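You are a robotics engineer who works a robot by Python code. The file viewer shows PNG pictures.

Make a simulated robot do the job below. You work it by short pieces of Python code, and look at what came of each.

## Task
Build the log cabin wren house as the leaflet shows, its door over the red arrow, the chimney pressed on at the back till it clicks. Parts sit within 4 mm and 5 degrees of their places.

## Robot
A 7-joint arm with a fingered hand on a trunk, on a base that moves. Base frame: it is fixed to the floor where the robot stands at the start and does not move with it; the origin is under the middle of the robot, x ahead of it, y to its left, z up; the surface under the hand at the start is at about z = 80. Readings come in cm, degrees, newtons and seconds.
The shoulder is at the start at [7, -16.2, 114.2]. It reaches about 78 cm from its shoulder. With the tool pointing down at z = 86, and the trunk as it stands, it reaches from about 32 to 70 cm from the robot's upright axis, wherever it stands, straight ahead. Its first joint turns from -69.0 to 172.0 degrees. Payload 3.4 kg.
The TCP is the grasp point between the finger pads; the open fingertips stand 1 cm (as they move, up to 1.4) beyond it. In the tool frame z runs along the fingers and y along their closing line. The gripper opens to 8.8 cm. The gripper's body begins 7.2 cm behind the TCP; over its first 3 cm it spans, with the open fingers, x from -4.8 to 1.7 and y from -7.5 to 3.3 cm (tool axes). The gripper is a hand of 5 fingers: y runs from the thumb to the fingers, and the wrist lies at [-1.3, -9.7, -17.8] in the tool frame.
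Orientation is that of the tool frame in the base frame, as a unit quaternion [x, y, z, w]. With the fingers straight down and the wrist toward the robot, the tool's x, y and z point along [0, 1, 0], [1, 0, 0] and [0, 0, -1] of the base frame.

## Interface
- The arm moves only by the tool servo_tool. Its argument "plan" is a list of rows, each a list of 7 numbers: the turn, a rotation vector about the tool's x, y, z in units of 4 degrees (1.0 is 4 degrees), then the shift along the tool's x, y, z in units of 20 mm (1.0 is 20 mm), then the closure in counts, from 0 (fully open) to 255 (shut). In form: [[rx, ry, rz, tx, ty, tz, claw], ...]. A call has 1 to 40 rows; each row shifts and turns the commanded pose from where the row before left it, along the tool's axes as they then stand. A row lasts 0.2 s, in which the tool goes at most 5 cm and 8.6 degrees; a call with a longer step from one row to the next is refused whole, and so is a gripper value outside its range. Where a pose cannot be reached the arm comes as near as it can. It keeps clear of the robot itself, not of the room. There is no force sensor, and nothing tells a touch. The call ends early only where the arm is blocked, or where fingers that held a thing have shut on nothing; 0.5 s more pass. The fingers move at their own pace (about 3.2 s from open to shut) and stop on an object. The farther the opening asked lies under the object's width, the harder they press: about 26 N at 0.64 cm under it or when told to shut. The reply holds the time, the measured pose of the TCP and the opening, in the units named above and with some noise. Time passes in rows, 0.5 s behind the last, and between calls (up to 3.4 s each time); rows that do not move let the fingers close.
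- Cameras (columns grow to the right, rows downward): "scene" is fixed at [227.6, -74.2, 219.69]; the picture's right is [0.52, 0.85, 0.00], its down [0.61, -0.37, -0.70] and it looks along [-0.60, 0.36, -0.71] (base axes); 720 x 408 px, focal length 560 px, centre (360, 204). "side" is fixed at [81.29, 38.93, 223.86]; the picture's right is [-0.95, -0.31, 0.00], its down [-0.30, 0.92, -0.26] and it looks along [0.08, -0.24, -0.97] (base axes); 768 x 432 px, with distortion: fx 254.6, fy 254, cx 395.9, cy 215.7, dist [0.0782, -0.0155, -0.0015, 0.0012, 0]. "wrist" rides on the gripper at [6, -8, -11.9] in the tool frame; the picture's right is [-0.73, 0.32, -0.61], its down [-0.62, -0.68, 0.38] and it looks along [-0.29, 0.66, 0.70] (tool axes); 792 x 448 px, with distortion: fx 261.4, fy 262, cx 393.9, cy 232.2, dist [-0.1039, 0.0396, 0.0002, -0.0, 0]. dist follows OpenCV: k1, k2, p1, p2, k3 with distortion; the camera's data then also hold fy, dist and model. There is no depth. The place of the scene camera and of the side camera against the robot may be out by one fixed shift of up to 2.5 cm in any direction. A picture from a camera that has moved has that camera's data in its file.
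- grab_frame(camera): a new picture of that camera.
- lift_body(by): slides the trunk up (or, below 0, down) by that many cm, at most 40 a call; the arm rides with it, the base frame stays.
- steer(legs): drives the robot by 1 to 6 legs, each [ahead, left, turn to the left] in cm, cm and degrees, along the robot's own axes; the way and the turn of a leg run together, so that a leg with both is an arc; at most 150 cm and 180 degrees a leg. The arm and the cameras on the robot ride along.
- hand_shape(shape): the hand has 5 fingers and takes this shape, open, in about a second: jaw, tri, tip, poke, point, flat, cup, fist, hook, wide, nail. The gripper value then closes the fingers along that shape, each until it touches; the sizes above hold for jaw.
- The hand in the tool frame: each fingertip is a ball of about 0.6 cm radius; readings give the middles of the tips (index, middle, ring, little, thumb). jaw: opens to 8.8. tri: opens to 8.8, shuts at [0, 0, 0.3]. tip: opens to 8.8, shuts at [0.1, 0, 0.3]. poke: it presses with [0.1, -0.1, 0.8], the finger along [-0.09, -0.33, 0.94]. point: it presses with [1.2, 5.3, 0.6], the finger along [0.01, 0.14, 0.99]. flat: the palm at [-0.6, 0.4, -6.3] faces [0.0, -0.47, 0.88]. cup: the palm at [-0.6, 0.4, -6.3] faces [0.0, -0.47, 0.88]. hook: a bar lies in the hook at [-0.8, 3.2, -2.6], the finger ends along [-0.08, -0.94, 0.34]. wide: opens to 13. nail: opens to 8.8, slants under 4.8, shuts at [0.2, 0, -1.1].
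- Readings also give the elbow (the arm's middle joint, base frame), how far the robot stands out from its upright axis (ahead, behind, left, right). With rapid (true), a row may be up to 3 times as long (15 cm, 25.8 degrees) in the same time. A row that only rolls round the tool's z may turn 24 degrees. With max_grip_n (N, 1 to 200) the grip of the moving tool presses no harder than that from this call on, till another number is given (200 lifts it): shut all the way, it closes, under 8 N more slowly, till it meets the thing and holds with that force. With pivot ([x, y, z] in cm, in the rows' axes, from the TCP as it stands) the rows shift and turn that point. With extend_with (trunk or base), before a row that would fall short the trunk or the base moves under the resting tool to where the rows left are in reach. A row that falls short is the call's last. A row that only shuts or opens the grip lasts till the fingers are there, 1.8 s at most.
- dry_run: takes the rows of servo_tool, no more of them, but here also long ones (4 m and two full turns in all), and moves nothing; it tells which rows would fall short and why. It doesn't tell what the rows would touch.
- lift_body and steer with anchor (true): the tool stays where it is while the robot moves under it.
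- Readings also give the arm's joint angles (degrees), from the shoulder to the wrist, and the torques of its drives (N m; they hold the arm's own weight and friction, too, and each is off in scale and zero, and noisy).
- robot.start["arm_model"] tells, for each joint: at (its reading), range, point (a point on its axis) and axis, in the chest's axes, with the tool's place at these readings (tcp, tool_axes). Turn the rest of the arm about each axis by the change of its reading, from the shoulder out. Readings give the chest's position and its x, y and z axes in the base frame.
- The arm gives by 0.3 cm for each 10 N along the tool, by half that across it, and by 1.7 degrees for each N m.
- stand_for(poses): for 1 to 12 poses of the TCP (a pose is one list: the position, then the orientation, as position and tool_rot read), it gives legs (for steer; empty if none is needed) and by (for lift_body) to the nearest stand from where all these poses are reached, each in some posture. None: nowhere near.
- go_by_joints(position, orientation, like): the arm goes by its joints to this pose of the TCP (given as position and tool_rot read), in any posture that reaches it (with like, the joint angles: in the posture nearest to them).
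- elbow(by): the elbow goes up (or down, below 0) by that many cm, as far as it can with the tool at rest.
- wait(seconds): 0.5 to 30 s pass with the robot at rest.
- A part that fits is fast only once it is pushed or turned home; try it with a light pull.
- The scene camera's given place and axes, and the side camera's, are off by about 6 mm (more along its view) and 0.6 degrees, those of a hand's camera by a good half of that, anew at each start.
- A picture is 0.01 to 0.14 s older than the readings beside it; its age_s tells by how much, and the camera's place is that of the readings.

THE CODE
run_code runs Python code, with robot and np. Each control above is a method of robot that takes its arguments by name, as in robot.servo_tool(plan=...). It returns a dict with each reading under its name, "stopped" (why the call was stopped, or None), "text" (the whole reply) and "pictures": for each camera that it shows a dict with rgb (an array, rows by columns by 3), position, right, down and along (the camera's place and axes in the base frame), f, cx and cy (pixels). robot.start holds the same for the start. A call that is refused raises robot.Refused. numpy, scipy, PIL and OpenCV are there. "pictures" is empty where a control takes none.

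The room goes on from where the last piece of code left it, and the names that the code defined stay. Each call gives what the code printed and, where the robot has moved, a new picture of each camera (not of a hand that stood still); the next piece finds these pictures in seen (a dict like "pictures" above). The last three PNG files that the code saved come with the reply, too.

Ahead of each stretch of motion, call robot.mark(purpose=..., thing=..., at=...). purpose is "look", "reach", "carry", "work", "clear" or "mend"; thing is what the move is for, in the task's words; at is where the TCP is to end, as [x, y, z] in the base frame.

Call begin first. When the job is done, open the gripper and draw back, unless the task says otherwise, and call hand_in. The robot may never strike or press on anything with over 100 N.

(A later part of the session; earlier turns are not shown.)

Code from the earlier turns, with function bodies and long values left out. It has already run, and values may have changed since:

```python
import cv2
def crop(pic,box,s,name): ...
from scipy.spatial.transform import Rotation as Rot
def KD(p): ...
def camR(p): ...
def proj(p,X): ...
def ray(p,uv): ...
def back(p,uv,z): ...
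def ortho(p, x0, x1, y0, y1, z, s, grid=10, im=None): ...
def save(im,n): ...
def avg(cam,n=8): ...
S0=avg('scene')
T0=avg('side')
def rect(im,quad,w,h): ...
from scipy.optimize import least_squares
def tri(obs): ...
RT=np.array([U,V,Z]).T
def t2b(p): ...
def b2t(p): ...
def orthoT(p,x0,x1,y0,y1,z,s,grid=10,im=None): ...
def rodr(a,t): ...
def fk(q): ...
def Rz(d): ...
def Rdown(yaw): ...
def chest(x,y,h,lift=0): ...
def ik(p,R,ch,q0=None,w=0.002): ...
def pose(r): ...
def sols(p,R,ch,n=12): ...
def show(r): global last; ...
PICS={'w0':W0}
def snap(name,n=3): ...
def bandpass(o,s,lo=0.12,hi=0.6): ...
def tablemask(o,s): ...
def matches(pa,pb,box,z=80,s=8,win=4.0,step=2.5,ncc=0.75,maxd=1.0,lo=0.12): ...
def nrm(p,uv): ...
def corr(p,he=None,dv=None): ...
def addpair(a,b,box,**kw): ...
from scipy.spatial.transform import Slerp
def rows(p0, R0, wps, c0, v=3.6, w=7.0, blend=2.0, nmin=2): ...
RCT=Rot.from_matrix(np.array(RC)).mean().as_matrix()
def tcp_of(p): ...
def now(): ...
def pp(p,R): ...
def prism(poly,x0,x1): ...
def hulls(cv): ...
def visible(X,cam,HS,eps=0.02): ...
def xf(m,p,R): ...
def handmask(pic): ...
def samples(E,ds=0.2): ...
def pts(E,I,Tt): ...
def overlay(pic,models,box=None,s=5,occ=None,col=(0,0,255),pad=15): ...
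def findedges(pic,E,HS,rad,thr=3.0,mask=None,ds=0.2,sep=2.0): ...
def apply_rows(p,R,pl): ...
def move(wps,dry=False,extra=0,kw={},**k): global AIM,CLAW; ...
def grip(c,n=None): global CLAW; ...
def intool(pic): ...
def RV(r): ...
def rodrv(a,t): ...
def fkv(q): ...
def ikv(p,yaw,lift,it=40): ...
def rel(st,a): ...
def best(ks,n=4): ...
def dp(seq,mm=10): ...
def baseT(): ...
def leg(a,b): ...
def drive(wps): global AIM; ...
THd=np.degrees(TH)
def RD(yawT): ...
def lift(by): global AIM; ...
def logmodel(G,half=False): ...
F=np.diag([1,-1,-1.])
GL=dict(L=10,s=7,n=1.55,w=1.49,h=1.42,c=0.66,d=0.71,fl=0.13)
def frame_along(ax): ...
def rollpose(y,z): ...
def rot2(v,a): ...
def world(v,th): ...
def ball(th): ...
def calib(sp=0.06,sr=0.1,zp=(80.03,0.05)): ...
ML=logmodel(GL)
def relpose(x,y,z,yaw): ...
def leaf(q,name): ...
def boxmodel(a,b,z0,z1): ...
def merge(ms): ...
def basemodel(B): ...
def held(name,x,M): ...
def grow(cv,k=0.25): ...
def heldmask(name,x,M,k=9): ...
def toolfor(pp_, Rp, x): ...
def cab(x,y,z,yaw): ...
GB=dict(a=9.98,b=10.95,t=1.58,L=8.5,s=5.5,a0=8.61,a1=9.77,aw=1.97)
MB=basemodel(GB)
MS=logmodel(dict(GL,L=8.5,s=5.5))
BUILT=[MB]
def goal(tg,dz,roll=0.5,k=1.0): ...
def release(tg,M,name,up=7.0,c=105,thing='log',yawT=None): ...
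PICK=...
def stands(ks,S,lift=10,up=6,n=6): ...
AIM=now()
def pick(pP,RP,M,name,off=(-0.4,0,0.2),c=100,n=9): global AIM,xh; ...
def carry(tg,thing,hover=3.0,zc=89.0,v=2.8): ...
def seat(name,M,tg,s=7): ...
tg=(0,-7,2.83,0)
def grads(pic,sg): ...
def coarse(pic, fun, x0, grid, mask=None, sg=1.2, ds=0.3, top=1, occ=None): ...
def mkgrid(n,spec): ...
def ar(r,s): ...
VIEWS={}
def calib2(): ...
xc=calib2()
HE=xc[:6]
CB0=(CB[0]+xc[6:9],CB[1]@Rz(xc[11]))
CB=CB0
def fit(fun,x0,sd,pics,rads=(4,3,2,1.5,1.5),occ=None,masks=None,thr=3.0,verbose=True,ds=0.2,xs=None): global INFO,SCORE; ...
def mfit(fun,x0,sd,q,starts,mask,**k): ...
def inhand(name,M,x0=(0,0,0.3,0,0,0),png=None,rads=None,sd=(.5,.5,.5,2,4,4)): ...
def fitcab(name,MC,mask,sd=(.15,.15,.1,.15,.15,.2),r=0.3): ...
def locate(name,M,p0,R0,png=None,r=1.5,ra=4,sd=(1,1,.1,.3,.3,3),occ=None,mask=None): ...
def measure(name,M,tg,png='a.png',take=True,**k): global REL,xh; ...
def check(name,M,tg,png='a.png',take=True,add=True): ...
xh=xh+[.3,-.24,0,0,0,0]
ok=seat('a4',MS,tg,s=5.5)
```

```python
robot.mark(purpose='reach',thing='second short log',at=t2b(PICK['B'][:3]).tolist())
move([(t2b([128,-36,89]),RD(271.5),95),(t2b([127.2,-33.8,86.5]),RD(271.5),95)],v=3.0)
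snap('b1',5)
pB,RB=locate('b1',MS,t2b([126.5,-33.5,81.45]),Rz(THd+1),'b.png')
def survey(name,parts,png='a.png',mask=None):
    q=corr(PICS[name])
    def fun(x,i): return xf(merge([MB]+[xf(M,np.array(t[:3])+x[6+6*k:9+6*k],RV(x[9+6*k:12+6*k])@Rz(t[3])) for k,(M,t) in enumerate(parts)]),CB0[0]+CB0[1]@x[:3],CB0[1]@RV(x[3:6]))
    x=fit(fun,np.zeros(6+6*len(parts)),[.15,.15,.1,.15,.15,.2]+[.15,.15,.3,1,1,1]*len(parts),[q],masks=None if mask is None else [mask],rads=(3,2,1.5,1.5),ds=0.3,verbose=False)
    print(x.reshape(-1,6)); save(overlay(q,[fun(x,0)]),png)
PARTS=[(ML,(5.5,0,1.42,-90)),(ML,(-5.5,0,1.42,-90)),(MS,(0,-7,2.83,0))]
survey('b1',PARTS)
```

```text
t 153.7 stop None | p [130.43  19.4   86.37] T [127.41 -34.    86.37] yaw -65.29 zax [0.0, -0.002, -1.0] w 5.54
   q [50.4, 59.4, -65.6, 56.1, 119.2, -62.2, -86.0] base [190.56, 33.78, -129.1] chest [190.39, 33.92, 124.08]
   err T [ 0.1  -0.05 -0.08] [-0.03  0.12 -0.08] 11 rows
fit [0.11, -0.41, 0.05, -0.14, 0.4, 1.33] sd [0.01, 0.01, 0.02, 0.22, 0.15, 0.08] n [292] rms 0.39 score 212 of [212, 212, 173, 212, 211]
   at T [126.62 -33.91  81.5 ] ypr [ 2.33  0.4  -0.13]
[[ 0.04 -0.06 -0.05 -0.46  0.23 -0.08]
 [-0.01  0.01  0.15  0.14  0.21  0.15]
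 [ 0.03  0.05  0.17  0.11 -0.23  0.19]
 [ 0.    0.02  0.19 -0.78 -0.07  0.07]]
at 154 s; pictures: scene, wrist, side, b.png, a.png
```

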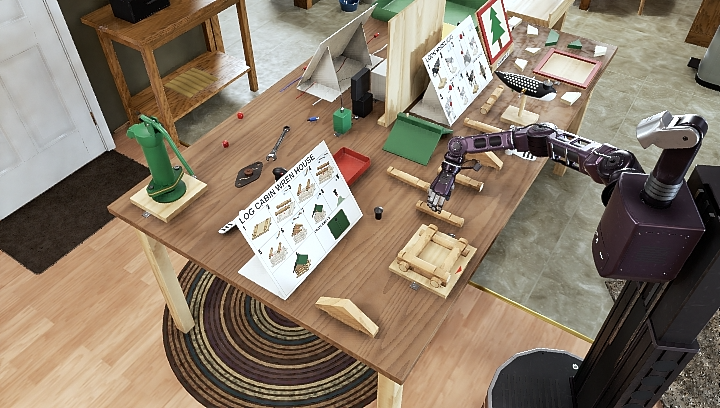

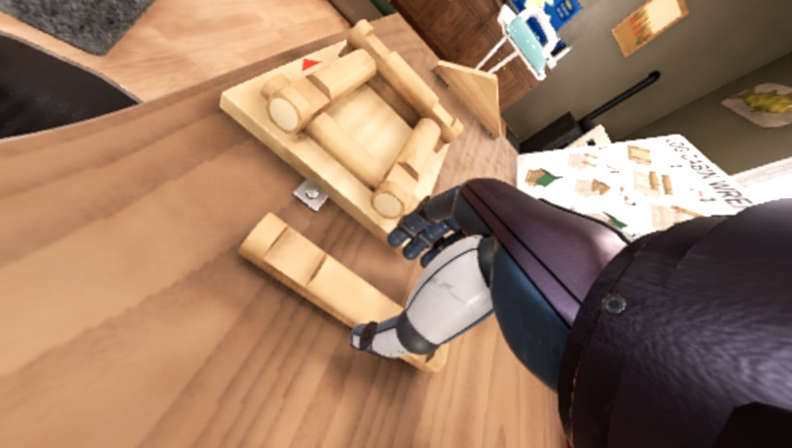

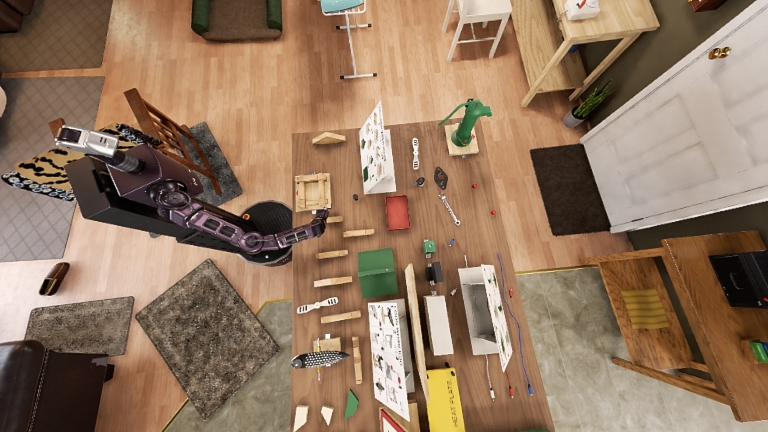

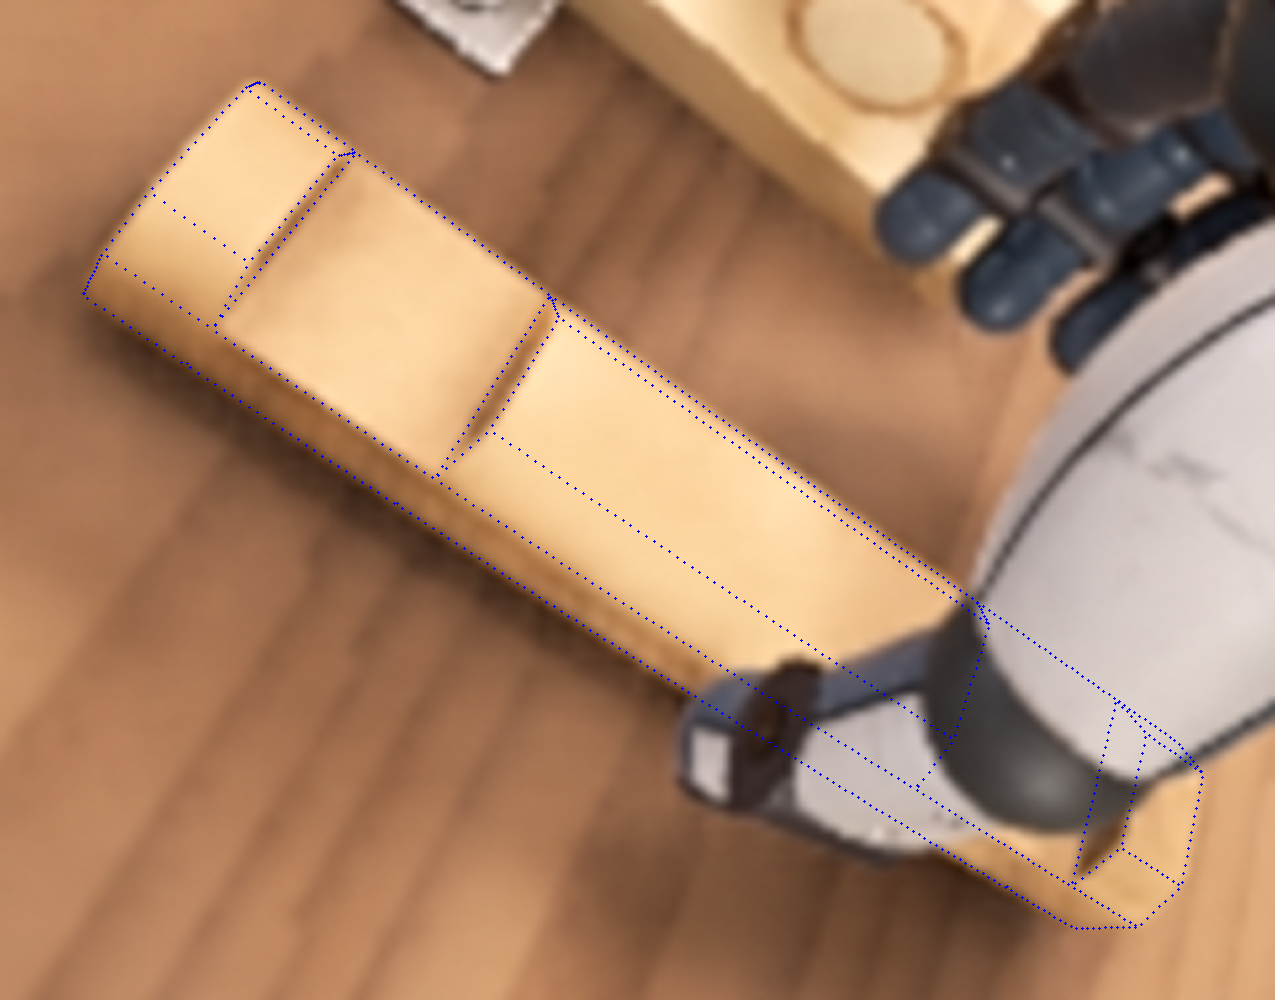

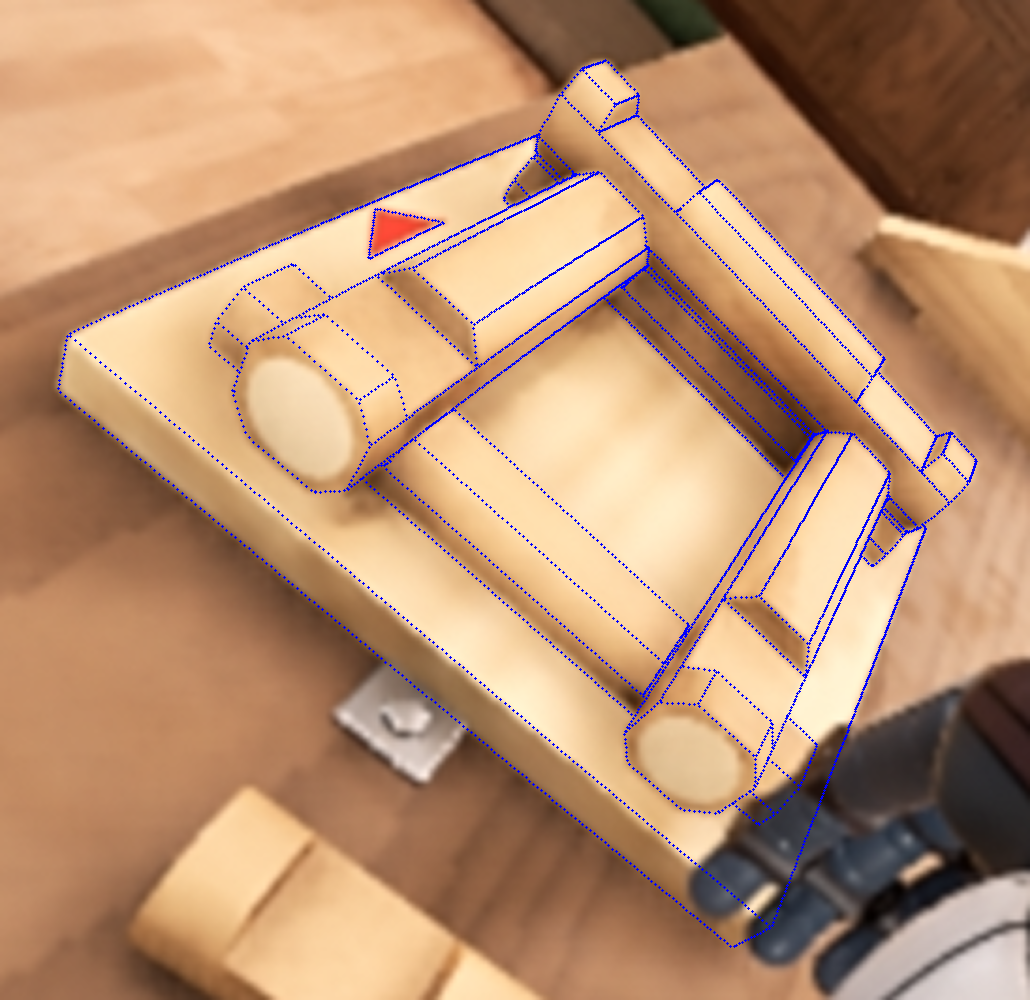

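```python
names=[('b1',3),('a5',3),('s5',1),('s6',1)]
def fun(x,i):
    G=dict(GL,h=x[0],d=x[1],c=x[2]); l=logmodel(G); s=logmodel(dict(G,L=8.5,s=5.5)); d=x[5+6*i:11+6*i]
    ms=[MB,xf(l,np.array([5.46,0,x[3]]),Rz(-90)),xf(l,np.array([-5.48,.04,x[3]]),Rz(-90)),xf(s,np.array([0,-7.02,x[4]]),Rz(0))]
    return xf(merge(ms[:1+names[i][1]]),CB0[0]+CB0[1]@d[:3],CB0[1]@RV(d[3:]))
x=fit(fun,[1.45,.73,.6,1.5,3.0]+[0]*24,[.1]*5+[.15,.15,.1,.15,.15,.2]*4,[corr(PICS[n]) for n,_ in names],rads=(3,2,1.5),ds=0.35,verbose=False); print(x[:5])
GL.update(h=1.45,d=0.73); ML=logmodel(GL); MS=logmodel(dict(GL,L=8.5,s=5.5)); MB=basemodel(GB)
PARTS=[(ML,(5.48,0,1.5,-90)),(ML,(-5.5,0,1.5,-90)),(MS,(0,-7,2.98,0))]
BUILT=[MB]+[xf(M,np.array(t[:3]),Rz(t[3])) for M,t in PARTS]
def pick(pP,RP,M,name,off=(-0.4,-0.25,0.2),c=100,n=9):
    global AIM,xh
    p,R=now(); e=p-AIM[0]
    Rg=frame_along(np.r_[RP[:2,0],0]); g=pP-Rg@np.array(off)-0.5*e
    move([(g+[0,0,3.2],Rg,c-5),(g,Rg,c,1.5)],v=2.0,blend=1)
    snap(name,2); xh=inhand(name,M,x0=(*off,0,0,0))
    assert np.abs(xh[:3]-off).max()<0.45 and np.abs(xh[3:]).max()<4
    grip(255,n); xh[1]=-0.33; xh[5]=2.5
    assert last['gripper_width']>1.5
def carry(tg,thing,hover=2.5,zc=89.0,v=2.8):
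    pt,Rt=toolfor(*cab(tg[0],tg[1],tg[2]+hover,tg[3]),np.r_[xh[:3],0,0,2.7])
    robot.mark(purpose='carry',thing=thing,at=(pt-[0,0,hover]).tolist())
    p,R=AIM; zc=max(zc,pt[2]+1.5)
    move([(np.r_[p[:2],zc-1.5],R,255,2.0),(np.r_[p[:2]*.85+pt[:2]*.15,zc],Slerp([0,1],Rot.from_matrix([R,Rt]))(0.12).as_matrix(),255),(np.r_[p[:2]*.04+pt[:2]*.96,zc],Rt,255),(pt,Rt,255,1.5)],v=v,w=6.5)
pick(pB,RB,MS,'b2',off=(-0.6,-.25,0.2))
tg=(0,7,2.98,0)
carry(tg,'second short log',zc=88.5)
measure('b3',MS,tg)
```

```text
[1.45 0.71 0.64 1.54 3.01]
t 155.0 stop None | p [130.44  19.31  81.69] T [127.38 -34.08  81.69] yaw -64.23 zax [0.002, -0.002, -1.0] w 5.47
   q [47.7, 51.8, -63.8, 43.0, 120.0, -63.4, -95.3] base [190.56, 33.78, -129.1] chest [190.41, 33.93, 124.08]
   err T [ 0.11  0.02 -0.01] [-0.14 -0.06  0.15] 4 rows
fit [-0.68, -0.15, 0.29, -0.1, -0.44, 0.13] sd [0.0, 0.01, 0.01, 0.24, 0.1, 0.07] n [306] rms 0.41 score 226 of [225, 225, 225, 226, 224]
t 156.9 stop None | p [130.42  19.3   81.72] T [127.36 -34.08  81.72] yaw -64.23 zax [0.002, -0.002, -1.0] w 2.36
   q [47.7, 51.8, -63.9, 43.0, 119.9, -63.4, -95.3] base [190.56, 33.78, -129.1] chest [190.41, 33.91, 124.08]
   tips [[0.49, 1.72, 0.4], [-1.0, 1.68, 0.27]] [0.1, -2.14, 0.19]
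t 159.4 stop None | p [142.01  12.1   87.36] T [135.14 -45.29  87.36] yaw -62.34 zax [-0.001, 0.004, -1.0] w 2.26
   q [52.6, 61.0, -73.6, 87.7, 104.1, -47.5, -56.3] base [190.55, 33.78, -129.1] chest [190.23, 33.85, 123.93]
   err T [-0.01  0.08  0.26] [0.22 0.05 0.06] 10 rows
fit [-0.66, -0.37, 0.31, -0.85, 0.22, 2.13] sd [0.0, 0.01, 0.01, 0.33, 0.11, 0.07] n [285] rms 0.42 score 161 of [161, 161, 161, 161, 161]
fit [-0.05, 0.06, 0.13, -0.43, -0.06, 0.07] sd [0.0, 0.0, 0.01, 0.06, 0.07, 0.03] n [835] rms 0.54 score 398 of [398, 398, 398]
PART off [0.08 0.01 2.67] ang [-0.19 -0.14  0.57] | by readings [0.01 0.12 2.75]
at 159 s; pictures: scene, wrist, side, a.png
```

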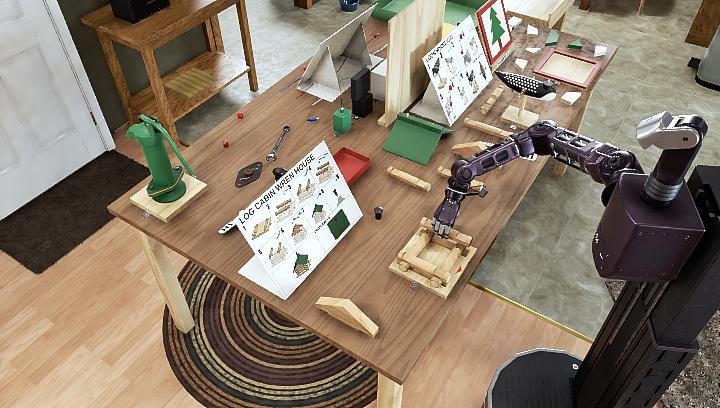

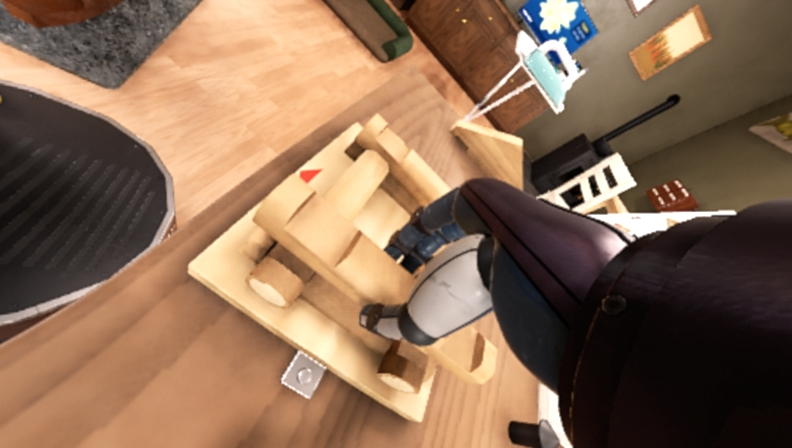

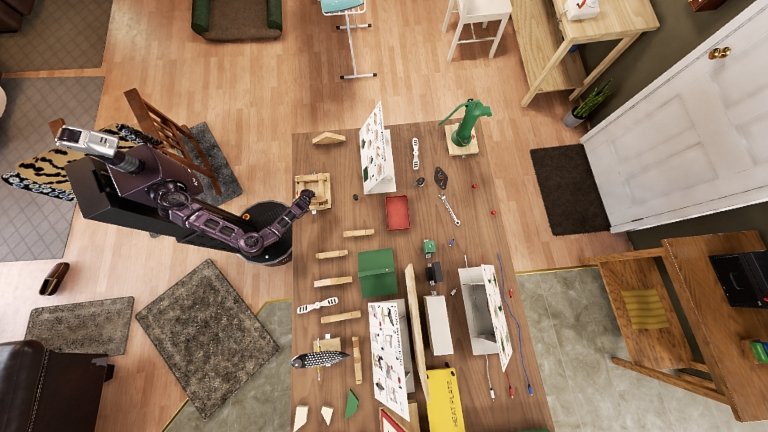

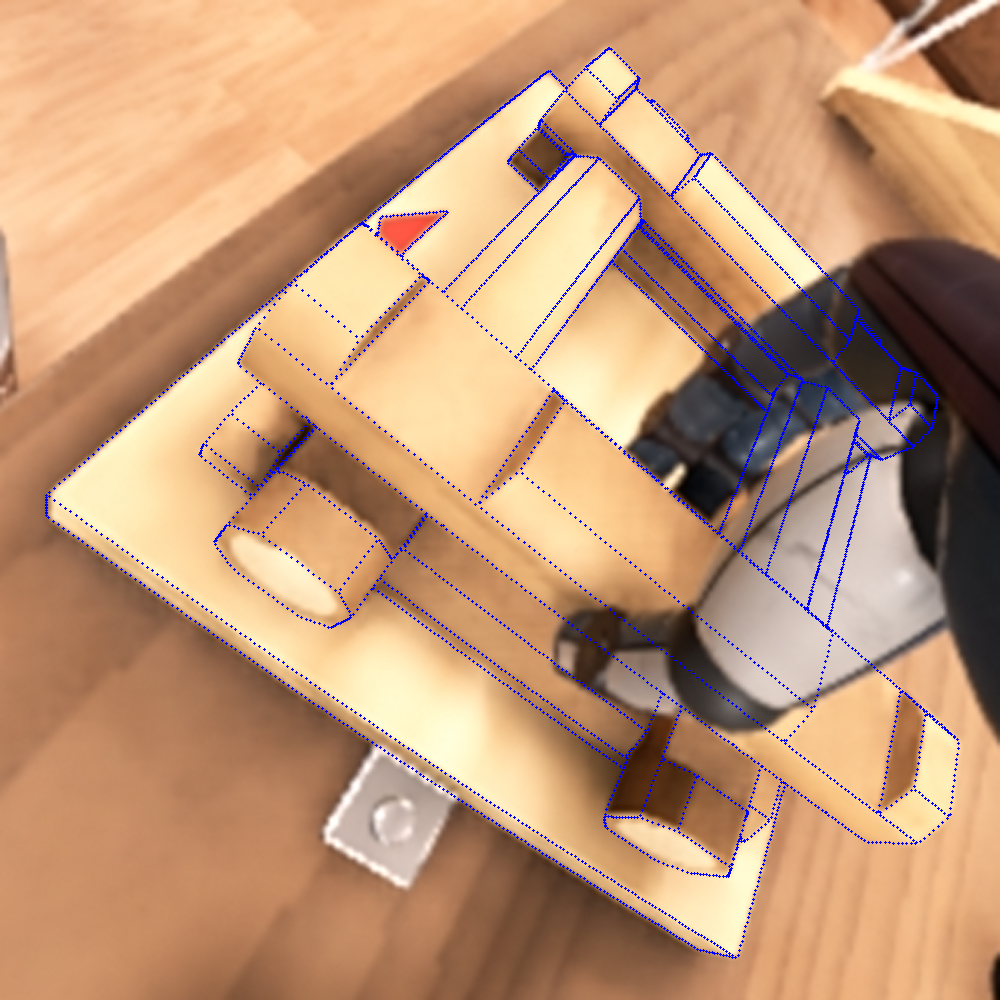

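```python
ok=seat('b4',MS,tg,s=5.5)
if ok: release(tg,MS,'b5',thing='second short log',up=8); PARTS.append((MS,tg))
a=cv2.resize(S0['rgb'][60:175,440:570],None,fx=8,fy=8,interpolation=cv2.INTER_CUBIC); save(a,'b.png')
a=cv2.resize(T0['rgb'][270:395,280:410],None,fx=8,fy=8,interpolation=cv2.INTER_CUBIC); save(a,'c.png')
```

```text
t 160.4 stop None | p [142.08  11.92  85.39] T [135.13 -45.49  85.39] yaw -62.82 zax [0.003, 0.005, -1.0] w 2.34
   q [50.4, 58.9, -73.4, 84.5, 104.3, -45.9, -58.3] base [190.56, 33.78, -129.1] chest [190.24, 33.87, 123.94]
   err T [ 0.04 -0.09  0.09] [ 0.01 -0.34 -0.1 ] 4 rows
fit [-0.69, -0.36, 0.31, -0.18, -0.07, 1.87] sd [0.01, 0.01, 0.01, 0.32, 0.11, 0.07] n [289] rms 0.41 score 169 of [169, 169, 169, 169, 169]
fit [-0.06, 0.04, -0.04, -0.63, 0.05, -0.05] sd [0.0, 0.0, 0.01, 0.05, 0.07, 0.03] n [800] rms 0.53 score 399 of [399, 399, 399]
PART off [ 0.01 -0.18  0.56] ang [ 0.52 -0.22  0.33] | by readings [-0.05 -0.1   0.44]
worst 0.21
at 160 s; pictures: scene, wrist, side, a.png, b.png, c.png
```

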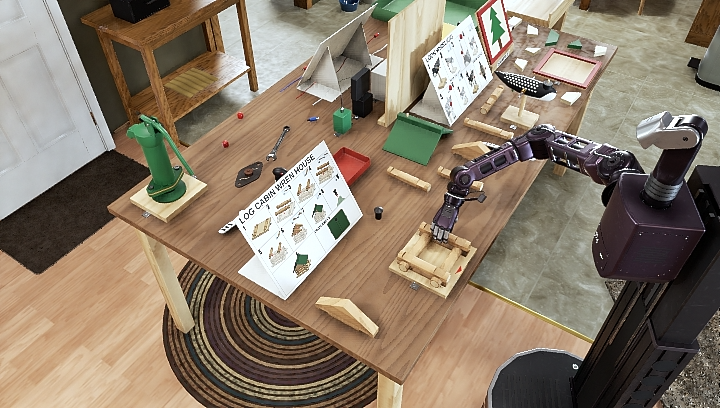

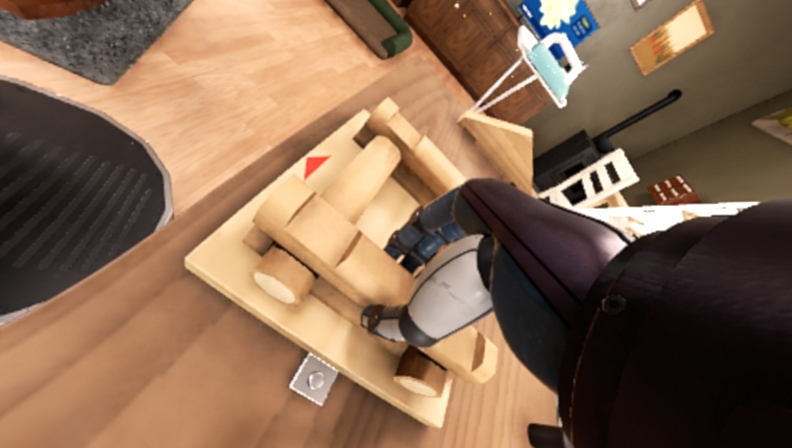

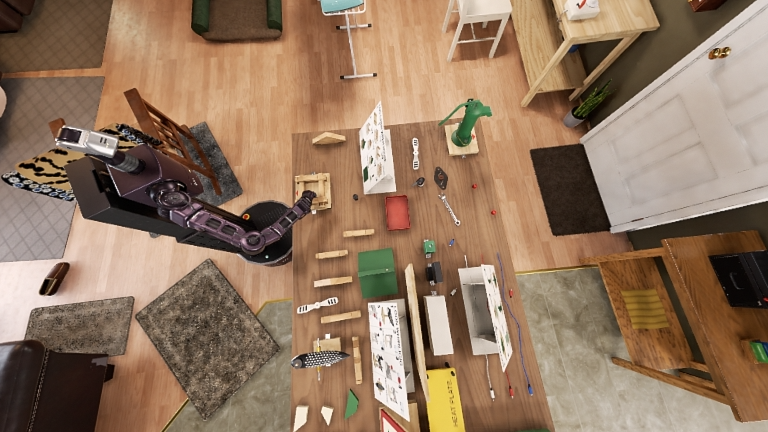

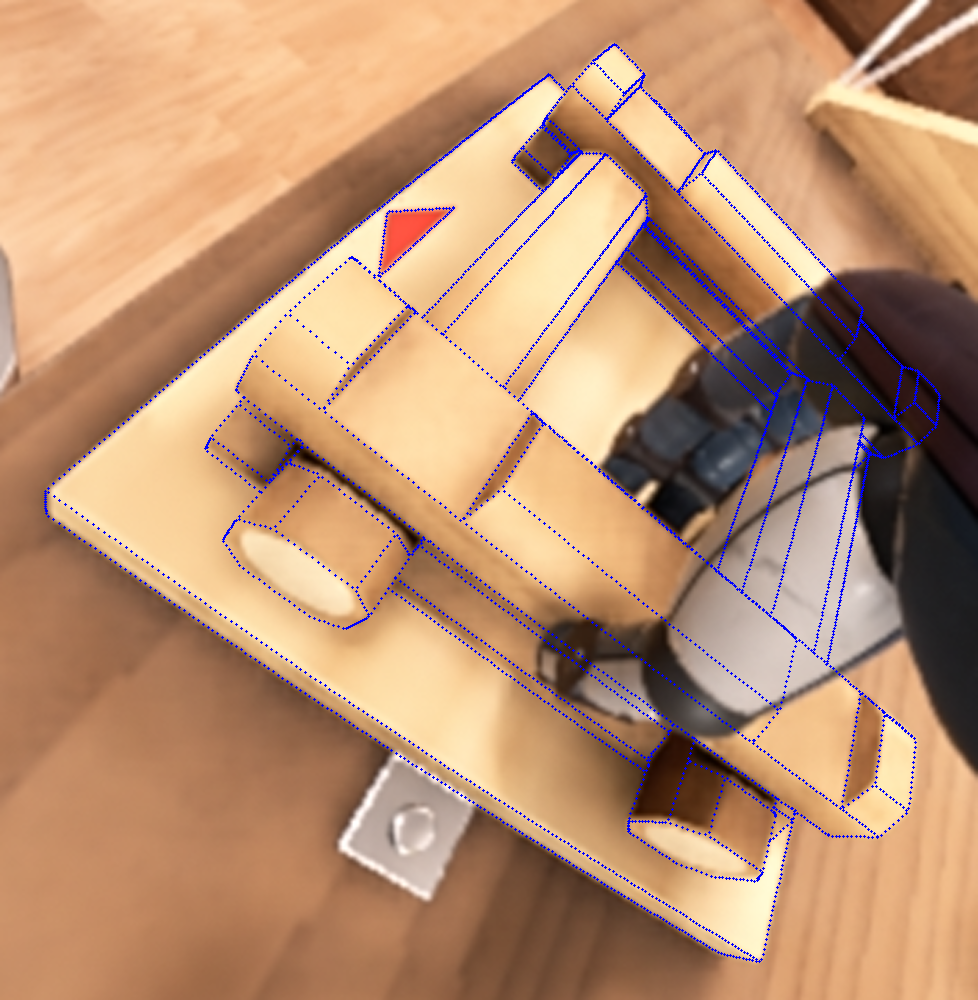

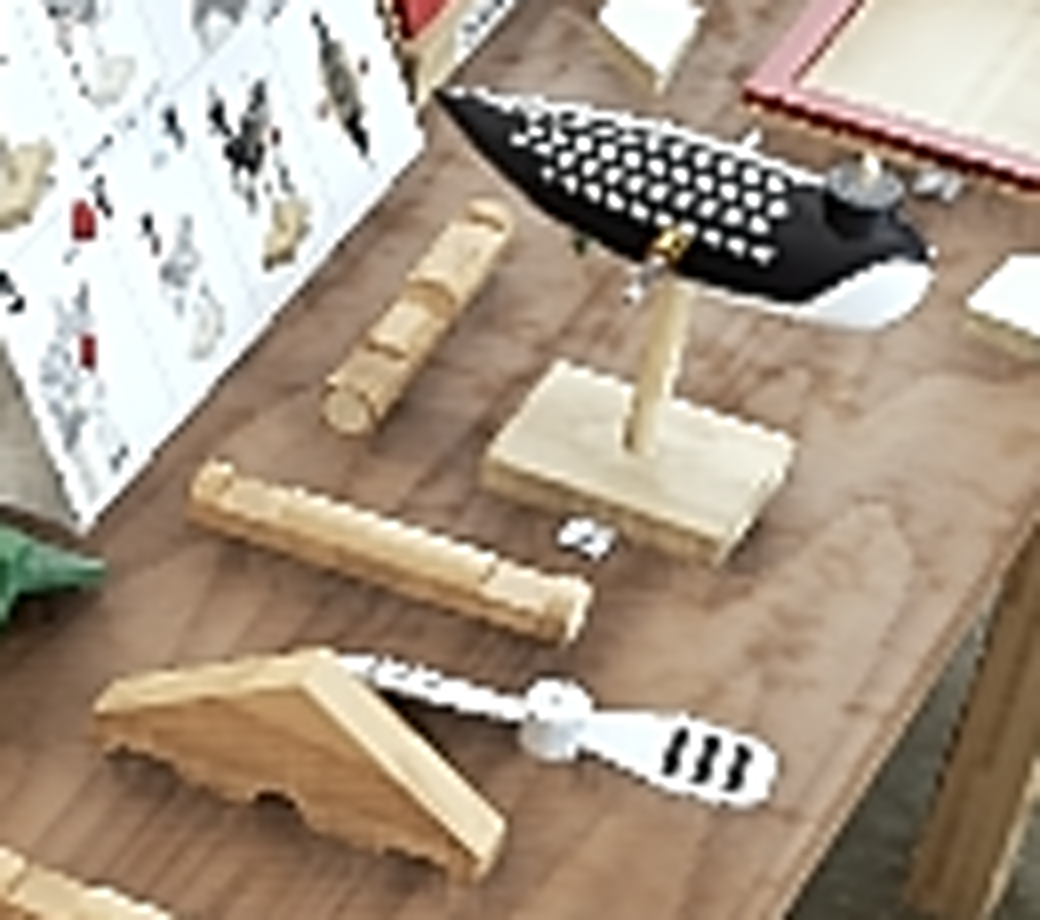

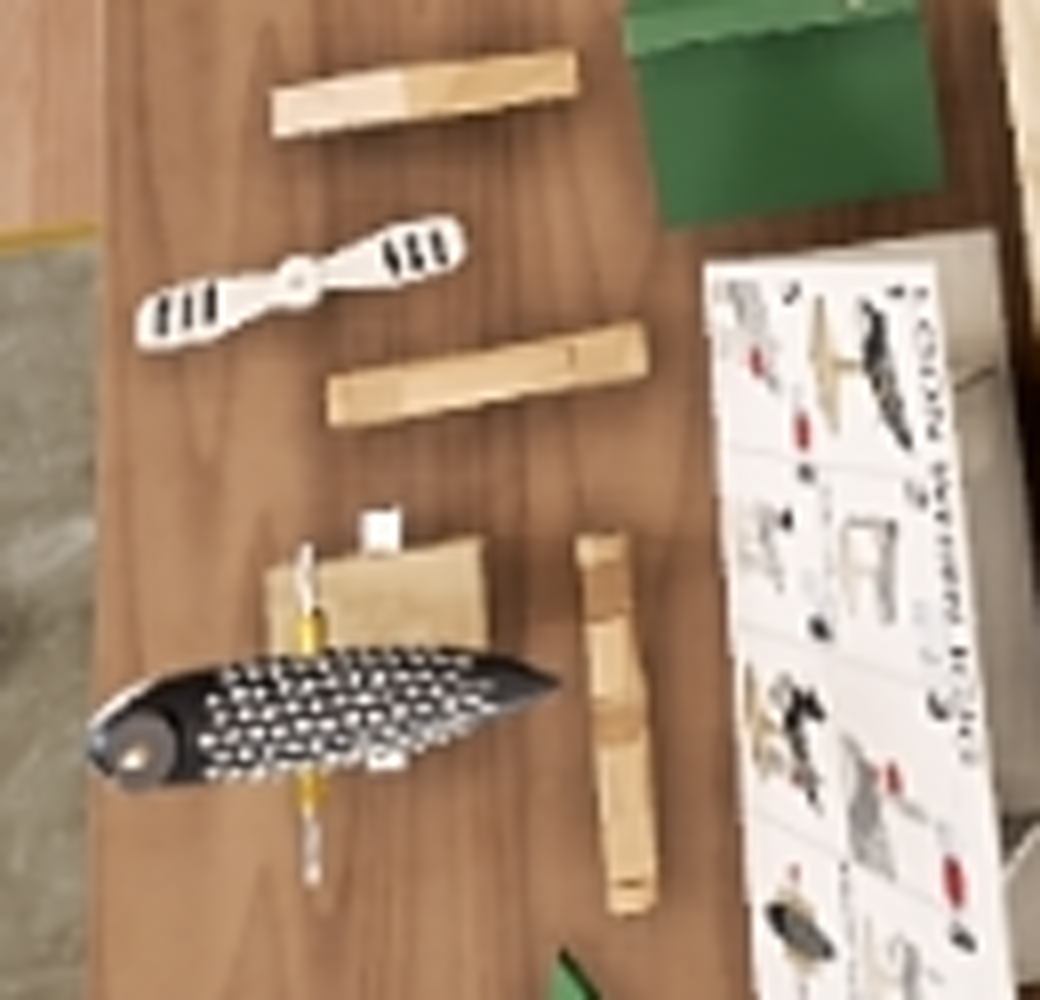

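```python
def finish(name,M,tg,s):
    lat=0 if tg[3] else 1; C,ph,Rh,p,R=REL; dz=(C[1].T@(ph-C[0])-tg[:3])[2]
    a,Ra=goal(tg,dz-0.12,k=.6); b,Rb=goal(tg,0.03,k=.6); c=np.r_[(AIM[0]-a)[:2]*0.25,0]
    move([(a+c,Ra,255),(b+c,Rb,255)],v=0.3,blend=0)
    off,ang=measure(name,M,tg)
    return off[2]<0.3 and abs(np.radians(ang[lat]))*s<0.3
ok=finish('b4b',MS,tg,5.5)
if ok: release(tg,MS,'b5',thing='second short log',up=8); PARTS.append((MS,tg))
```

```text
t 161.5 stop None | p [141.97  12.01  84.87] T [135.06 -45.36  84.87] yaw -62.82 zax [-0.003, -0.005, -1.0] w 2.42
   q [49.4, 58.8, -73.1, 83.9, 104.6, -44.9, -59.6] base [190.56, 33.78, -129.1] chest [190.26, 33.86, 123.94]
   err T [ 0.07 -0.15  0.1 ] [-0.12 -0.05  0.05] 3 rows
fit [-0.67, -0.33, 0.29, -0.07, -0.18, 2.17] sd [0.0, 0.01, 0.01, 0.3, 0.11, 0.08] n [276] rms 0.44 score 155 of [153, 153, 155, 153, 153]
fit [-0.01, 0.01, -0.03, -0.59, 0.04, -0.05] sd [0.0, 0.0, 0.01, 0.05, 0.06, 0.03] n [796] rms 0.54 score 392 of [392, 392, 392]
PART off [-0.   -0.1   0.04] ang [ 0.32  0.34 -0.02] | by readings [-0.   -0.06 -0.06]
t 162.7 stop None | p [141.95  12.05  84.84] T [135.06 -45.32  84.84] yaw -62.82 zax [-0.003, -0.003, -1.0] w 5.29
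   q [49.4, 58.7, -73.1, 83.8, 104.7, -45.0, -59.7] base [190.55, 33.78, -129.1] chest [190.24, 33.86, 123.94]
   tips [[0.55, 3.18, 0.4], [-0.95, 3.27, 0.32]] [-0.06, -3.3, 0.33]
t 164.0 stop None | p [141.92  12.26  92.7 ] T [135.12 -45.11  92.7 ] yaw -63.04 zax [-0.001, 0.004, -1.0] w 5.59
   q [56.3, 64.5, -70.4, 93.8, 102.7, -52.7, -49.4] base [190.56, 33.78, -129.1] chest [190.25, 33.87, 123.94]
   err T [ 0.12 -0.01  0.06] [ 0.2  -0.14 -0.01] 5 rows
fit [0.01, -0.01, 0.03, -0.28, -0.09, -0.01, -0.02, -0.09, -0.13, -0.78, 0.98, -0.37] sd [0.0, 0.01, 0.01, 0.08, 0.09, 0.04, 0.01, 0.02, 0.04, 0.46, 0.34, 0.14] n [1159] rms 0.50 score 580
SEAT off [-0.02 -0.09 -0.13] ang [-0.78  0.98 -0.37]
at 164 s; pictures: scene, wrist, side, a.png
```

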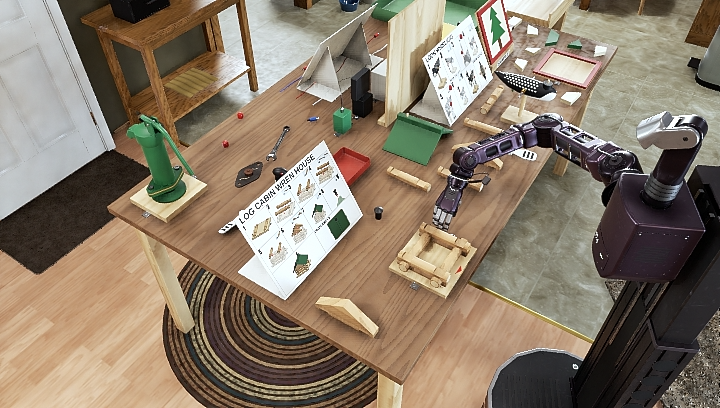

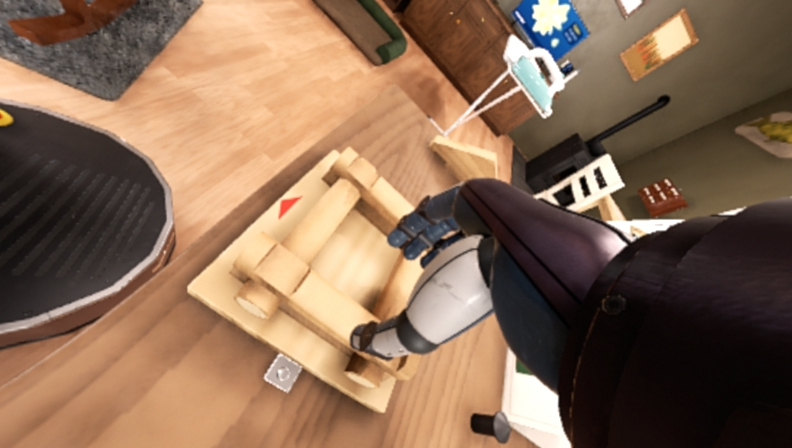

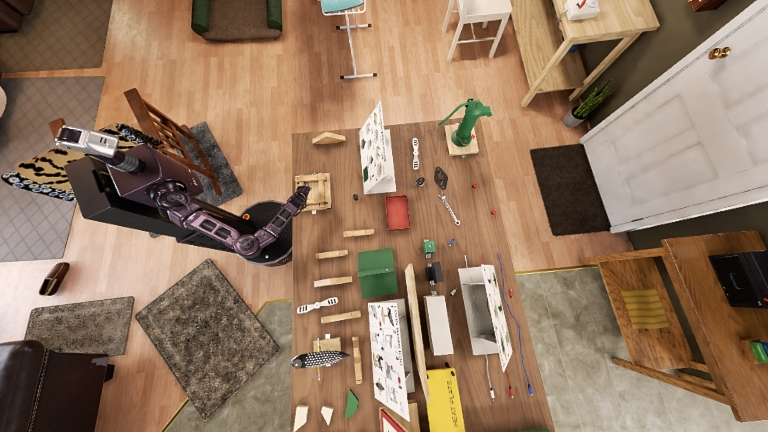

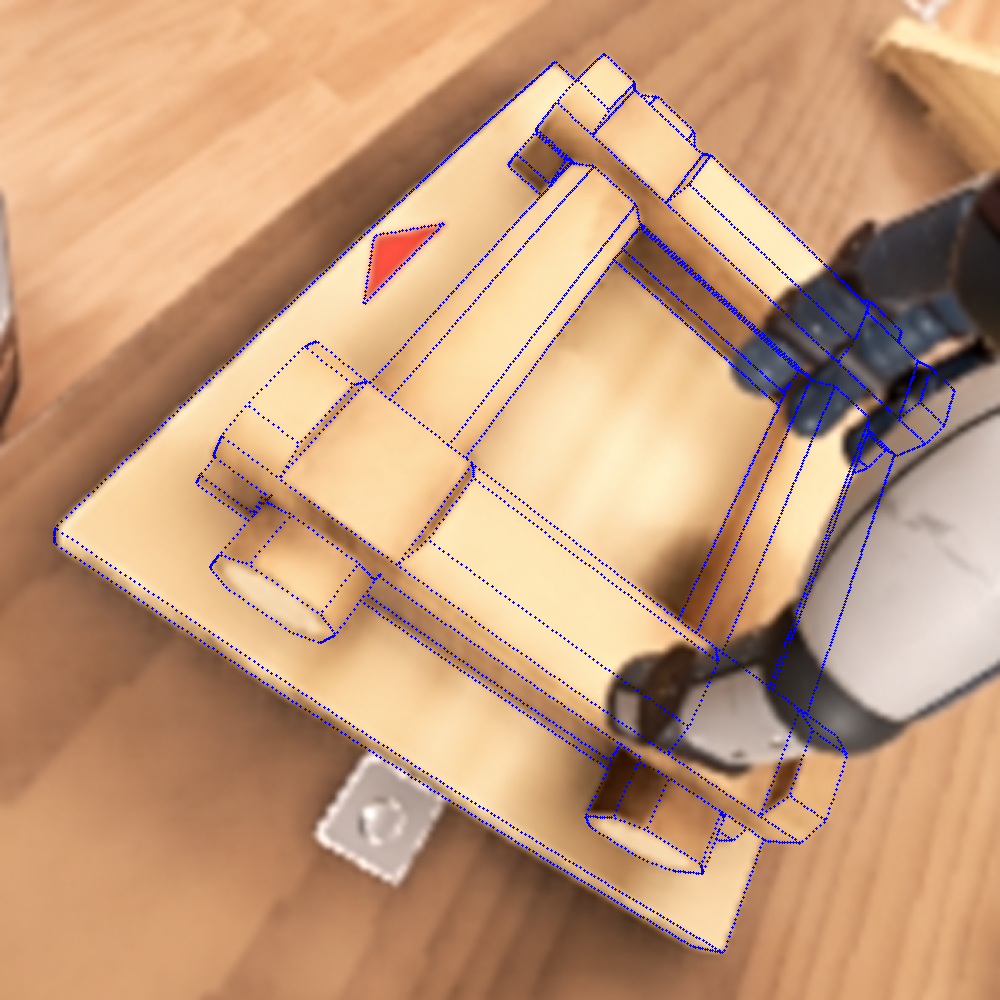

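```python
KN=[(MB,*CB0)]
for n,M,c,y in (('h2b',ML,(33.1,-56.5),93),('e1',ML,(133.2,-21.3),-7),('a1',MS,(134.8,-70.3),2.7),('b1',MS,(126.6,-33.9),2.3)):
    p,R=locate(n,M,t2b([*c,81.48]),Rz(THd+y),r=0.6,ra=1); p[2]=81.48; KN.append((M,p,R))
UN=dict(C=(MS,108,-24.5,1),D=(MS,124,-14,3),F=(ML,120,18.5,5),G=(ML,112,39,93))
def shiftcam(p,d): q=dict(p); q['cx']+=d[0]; q['cy']+=d[1]; return q
FC=[]
for P_ in (S0,T0):
    P_['_f']=cv2.GaussianBlur(P_['rgb'].astype(np.float32),(0,0),0.5); X=[];UV=[]
    for M,p,R in KN:
        x=coarse(P_,lambda x,i: xf(M,p+t2b([x[0],x[1],0]),R),np.zeros(2),mkgrid(2,{0:ar(3,.25),1:ar(3.5,.25)}),sg=0.7,ds=0.5)[0][0]
        print(x,end=' '); X.append(p); UV.append(proj(P_,p+t2b([*x,0]))[0])
    s=least_squares(lambda h: np.r_[(proj(corr(P_,h),np.array(X))-UV).ravel()/0.5,h[:3]/0.6,h[3:]/1.5],np.zeros(6),loss='soft_l1'); FC.append(s.x); print('\n',s.x,s.fun[:10])
SC,TC=corr(S0,FC[0]),corr(T0,FC[1])
save(np.vstack([orthoT(p,85,150,-95,60,81.8,8,grid=5) for p in (TC,SC)]),'a.png')
```

```text
fit [0.08, 0.08, -0.03, -0.48, 0.28, -0.06] sd [0.01, 0.01, 0.02, 0.21, 0.14, 0.07] n [398] rms 0.41 score 244 of [242, 244, 243, 243, 243]
   at T [ 33.01 -56.42  81.45] ypr [92.94  0.28 -0.48]
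fit [0.01, -0.09, -0.12, -0.24, 0.42, -0.21] sd [0.01, 0.01, 0.02, 0.23, 0.14, 0.07] n [335] rms 0.39 score 249 of [247, 248, 248, 248, 249]
   at T [133.2  -21.39  81.36] ypr [-7.21  0.42 -0.24]
fit [-0.07, -0.12, 0.03, -0.27, 0.55, -0.27] sd [0.01, 0.01, 0.02, 0.23, 0.16, 0.09] n [280] rms 0.44 score 189 of [188, 187, 189, 188, 189]
   at T [134.74 -70.42  81.51] ypr [ 2.43  0.55 -0.27]
fit [0.02, -0.02, -0.01, -0.28, 0.47, -0.01] sd [0.01, 0.01, 0.02, 0.22, 0.15, 0.08] n [293] rms 0.40 score 211 of [208, 211, 210, 210, 211]
   at T [126.62 -33.92  81.47] ypr [ 2.29  0.47 -0.28]
[-1.  -1.5] [-0.25 -2.25] [-1.25 -1.5 ] [-0.75 -1.25] [-1.25 -1.5 ] 
 [-0.    0.31  0.39  0.61 -0.65 -0.53] [ 0.42 -0.48 -0.21 -0.01 -0.16  0.17 -0.56 -0.17  0.61  0.52]
[-0.25 -1.25] [-0.25 -2.75] [ 0.25 -1.25] [-0.5  -1.25] [ 0.   -1.25] 
 [-0.17 -0.24  0.52  0.62  1.22 -0.12] [-0.87 -0.02  0.26  1.17  1.85 -0.24 -2.2  -0.01  0.49 -0.34]
at 164 s; pictures: a.png
```

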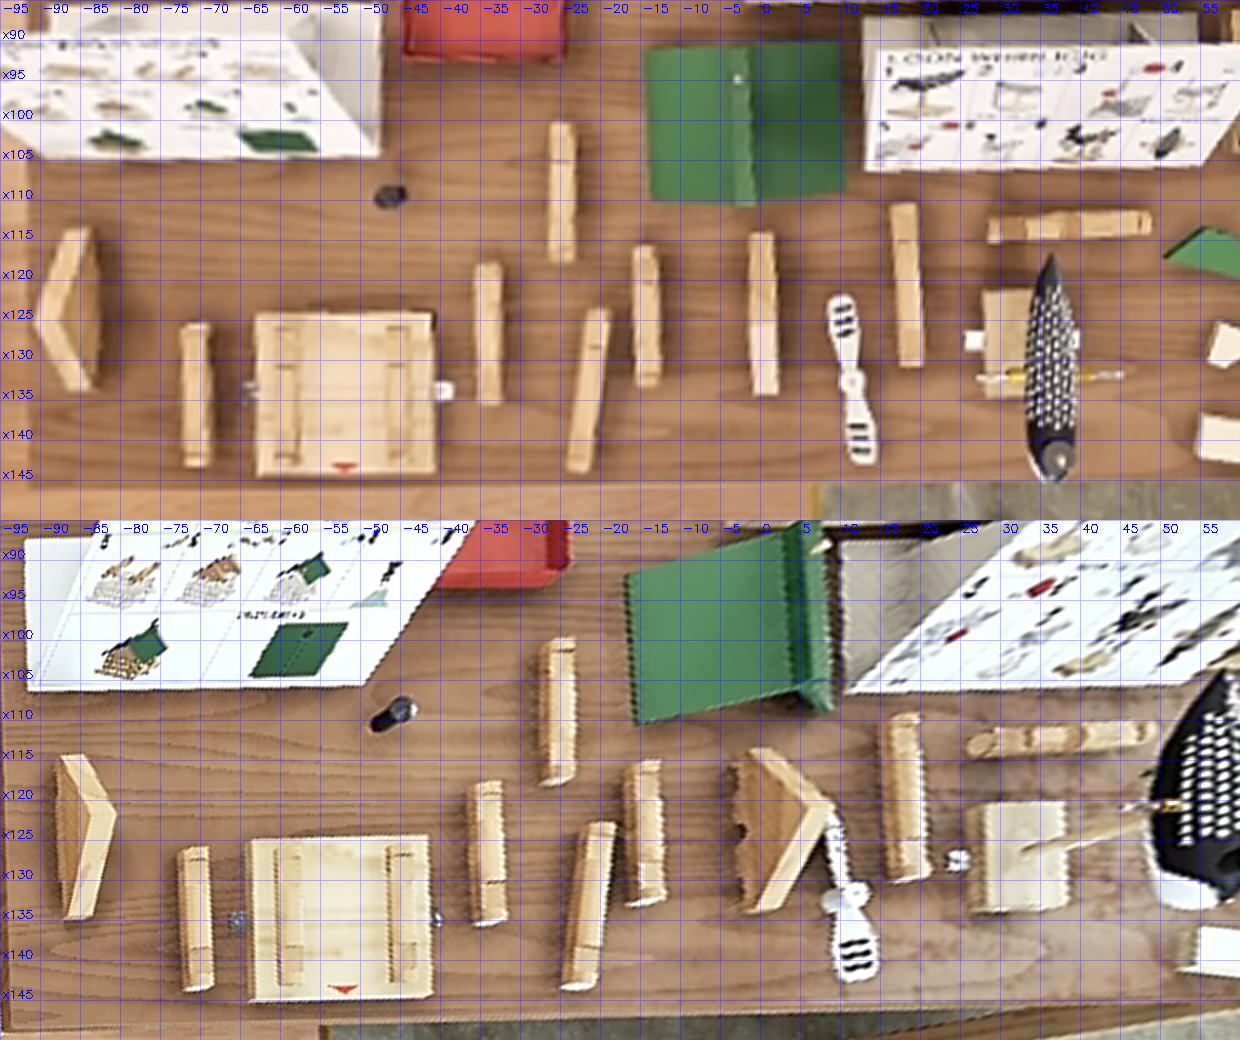

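```python
def sp(a): return np.array(a)/8+[440,60]-0.44
def tp(a): return np.array(a)/8+[280,270]-0.44
for n,a,b in (('tail',(438,92),(562,681)),('axle-',(628,297),(305,545)),('axle+',(755,135),(313,887)),('neck',(870,157),(132,760)),('breast',(935,268),(87,738)),('leafBL',(85,528),(704,264)),('leafTL',(-136,-12),(936,263)),
              ('gable apex',(315,665),(403,92)),('gable end',(495,830),(272,114)),('gable end2',(105,695),(577,72)),('hub',(555,700),(298,280)),('lbase',(722,540),(266,572)),('roofc',(106,572),(668,228))):
    X,e=tri([(SC,sp(a)),(TC,tp(b))]); print(n,b2t(X),e)
LOC={}
for k,(M,u,v,y) in dict(C=(MS,109,-24.7,1),D=(MS,124.4,-14,2),F=(ML,120.6,18.4,3),G=(ML,113.3,38.7,93)).items():
    x=fit(lambda x,i: xf(M,t2b([x[0]+(i-.5)*x[3],x[1]+(i-.5)*x[4],81.48]),Rz(THd+x[2])),[u,v,y,0,0],[1,1,2,.5,.5],[SC,TC],rads=(2,1.5,1.5),ds=0.5); LOC[k]=x[:3]
Sn=corr(avg('scene',3),FC[0]); Tn=corr(avg('side',3),FC[1])
def armpts(r):
    cp=np.array(r['chest position']); cR=np.array(r['chest axes']).T; return fk(np.array(r['joint angles']))[2]@cR.T+cp
p,R=now()
HS_=[((0,0,-1),2.6),((-2.3,3,-1),2.2),((0,3.3,-1),1.6),((0,-3.6,-1),1.6),((-1.2,3,-4),3.2),((0,-3.5,-5),2.3),((-1.3,0,-8),3.9),((-1.3,-3,-10),3.9),((-1.3,-6,-13),3.8),((-1.3,-9.7,-17.8),4.6),((6,-8.6,-12.5),2.4),((3,-8,-13),1.5)]
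ims=[]
for P_ in (Sn,Tn):
    c=proj(P_,p+R@[0,-14,-14])[0].astype(int); x0,y0=c[0]-70,c[1]-60
    o=cv2.resize(P_['rgb'][y0:y0+140,x0:x0+140],None,fx=5,fy=5,interpolation=cv2.INTER_CUBIC)
    A=armpts(last); W=p+R@[-1.3,-9.7,-17.8]; E=np.array(last['elbow'])
    for X,r in [(p+R@np.array(a),r) for a,r in HS_]+[(W+(E-W)*s,4.6) for s in (.25,.5,.75,1)]:
        u,v=proj(P_,X)[0]; cv2.circle(o,(int((u-x0+.5)*5),int((v-y0+.5)*5)),int(5*r*P_['f']/((X-P_['position'])@P_['along'])),(0,255,0),1)
    ims.append(o)
save(np.hstack(ims),'a.png')
```

```text
tail [113.08  32.46  98.36] [array([ 0.9, -0.1]), array([ 0.7, -0.5])]
axle- [127.36  24.47  96.38] [array([ 1.5, -0.3]), array([ 1.1, -0.8])]
axle+ [126.9   41.03  96.5 ] [array([ 1.4, -0.4]), array([ 1.2, -1. ])]
neck [134.56  32.67 102.45] [array([ 1. , -0.3]), array([ 0.9, -0.7])]
breast [138.82  32.49  97.92] [array([ 0.6, -0.2]), array([ 0.5, -0.4])]
leafBL [106.08  13.03  80.37] [array([ 1., -0.]), array([ 0.6, -0.5])]
leafTL [ 90.67  12.78 106.18] [array([0.5, 0. ]), array([ 0.4, -0.3])]
gable apex [123.77   0.33  88.19] [array([ 0.6, -0.1]), array([ 0.4, -0.3])]
gable end [133.73   0.66  82.79] [array([ 0.7, -0.1]), array([ 0.4, -0.3])]
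gable end2 [113.77   0.04  81.86] [array([ 0.6, -0. ]), array([ 0.4, -0.2])]
hub [132.09  11.17  82.66] [array([ 0.8, -0.1]), array([ 0.5, -0.4])]
lbase [133.89  27.88  82.54] [array([ 1.5, -0.3]), array([ 1.1, -0.8])]
roofc [108.46  10.62  80.17] [array([ 0.7, -0. ]), array([ 0.4, -0.3])]
fit [108.94, -24.97, -0.07, 0.16, 0.4] sd [0.08, 0.04, 0.39, 0.15, 0.08] n [162, 108] rms 0.25 score 114
fit [124.17, -14.26, 2.32, 0.22, 0.09] sd [0.06, 0.04, 0.41, 0.13, 0.07] n [163, 111] rms 0.26 score 126
fit [120.24, 18.32, 4.01, 0.46, 0.25] sd [0.08, 0.03, 0.34, 0.16, 0.07] n [182, 119] rms 0.29 score 132
fit [113.27, 38.23, 92.75, -0.16, 0.44] sd [0.04, 0.08, 0.39, 0.08, 0.15] n [152, 129] rms 0.34 score 85
at 164 s; pictures: a.png
```

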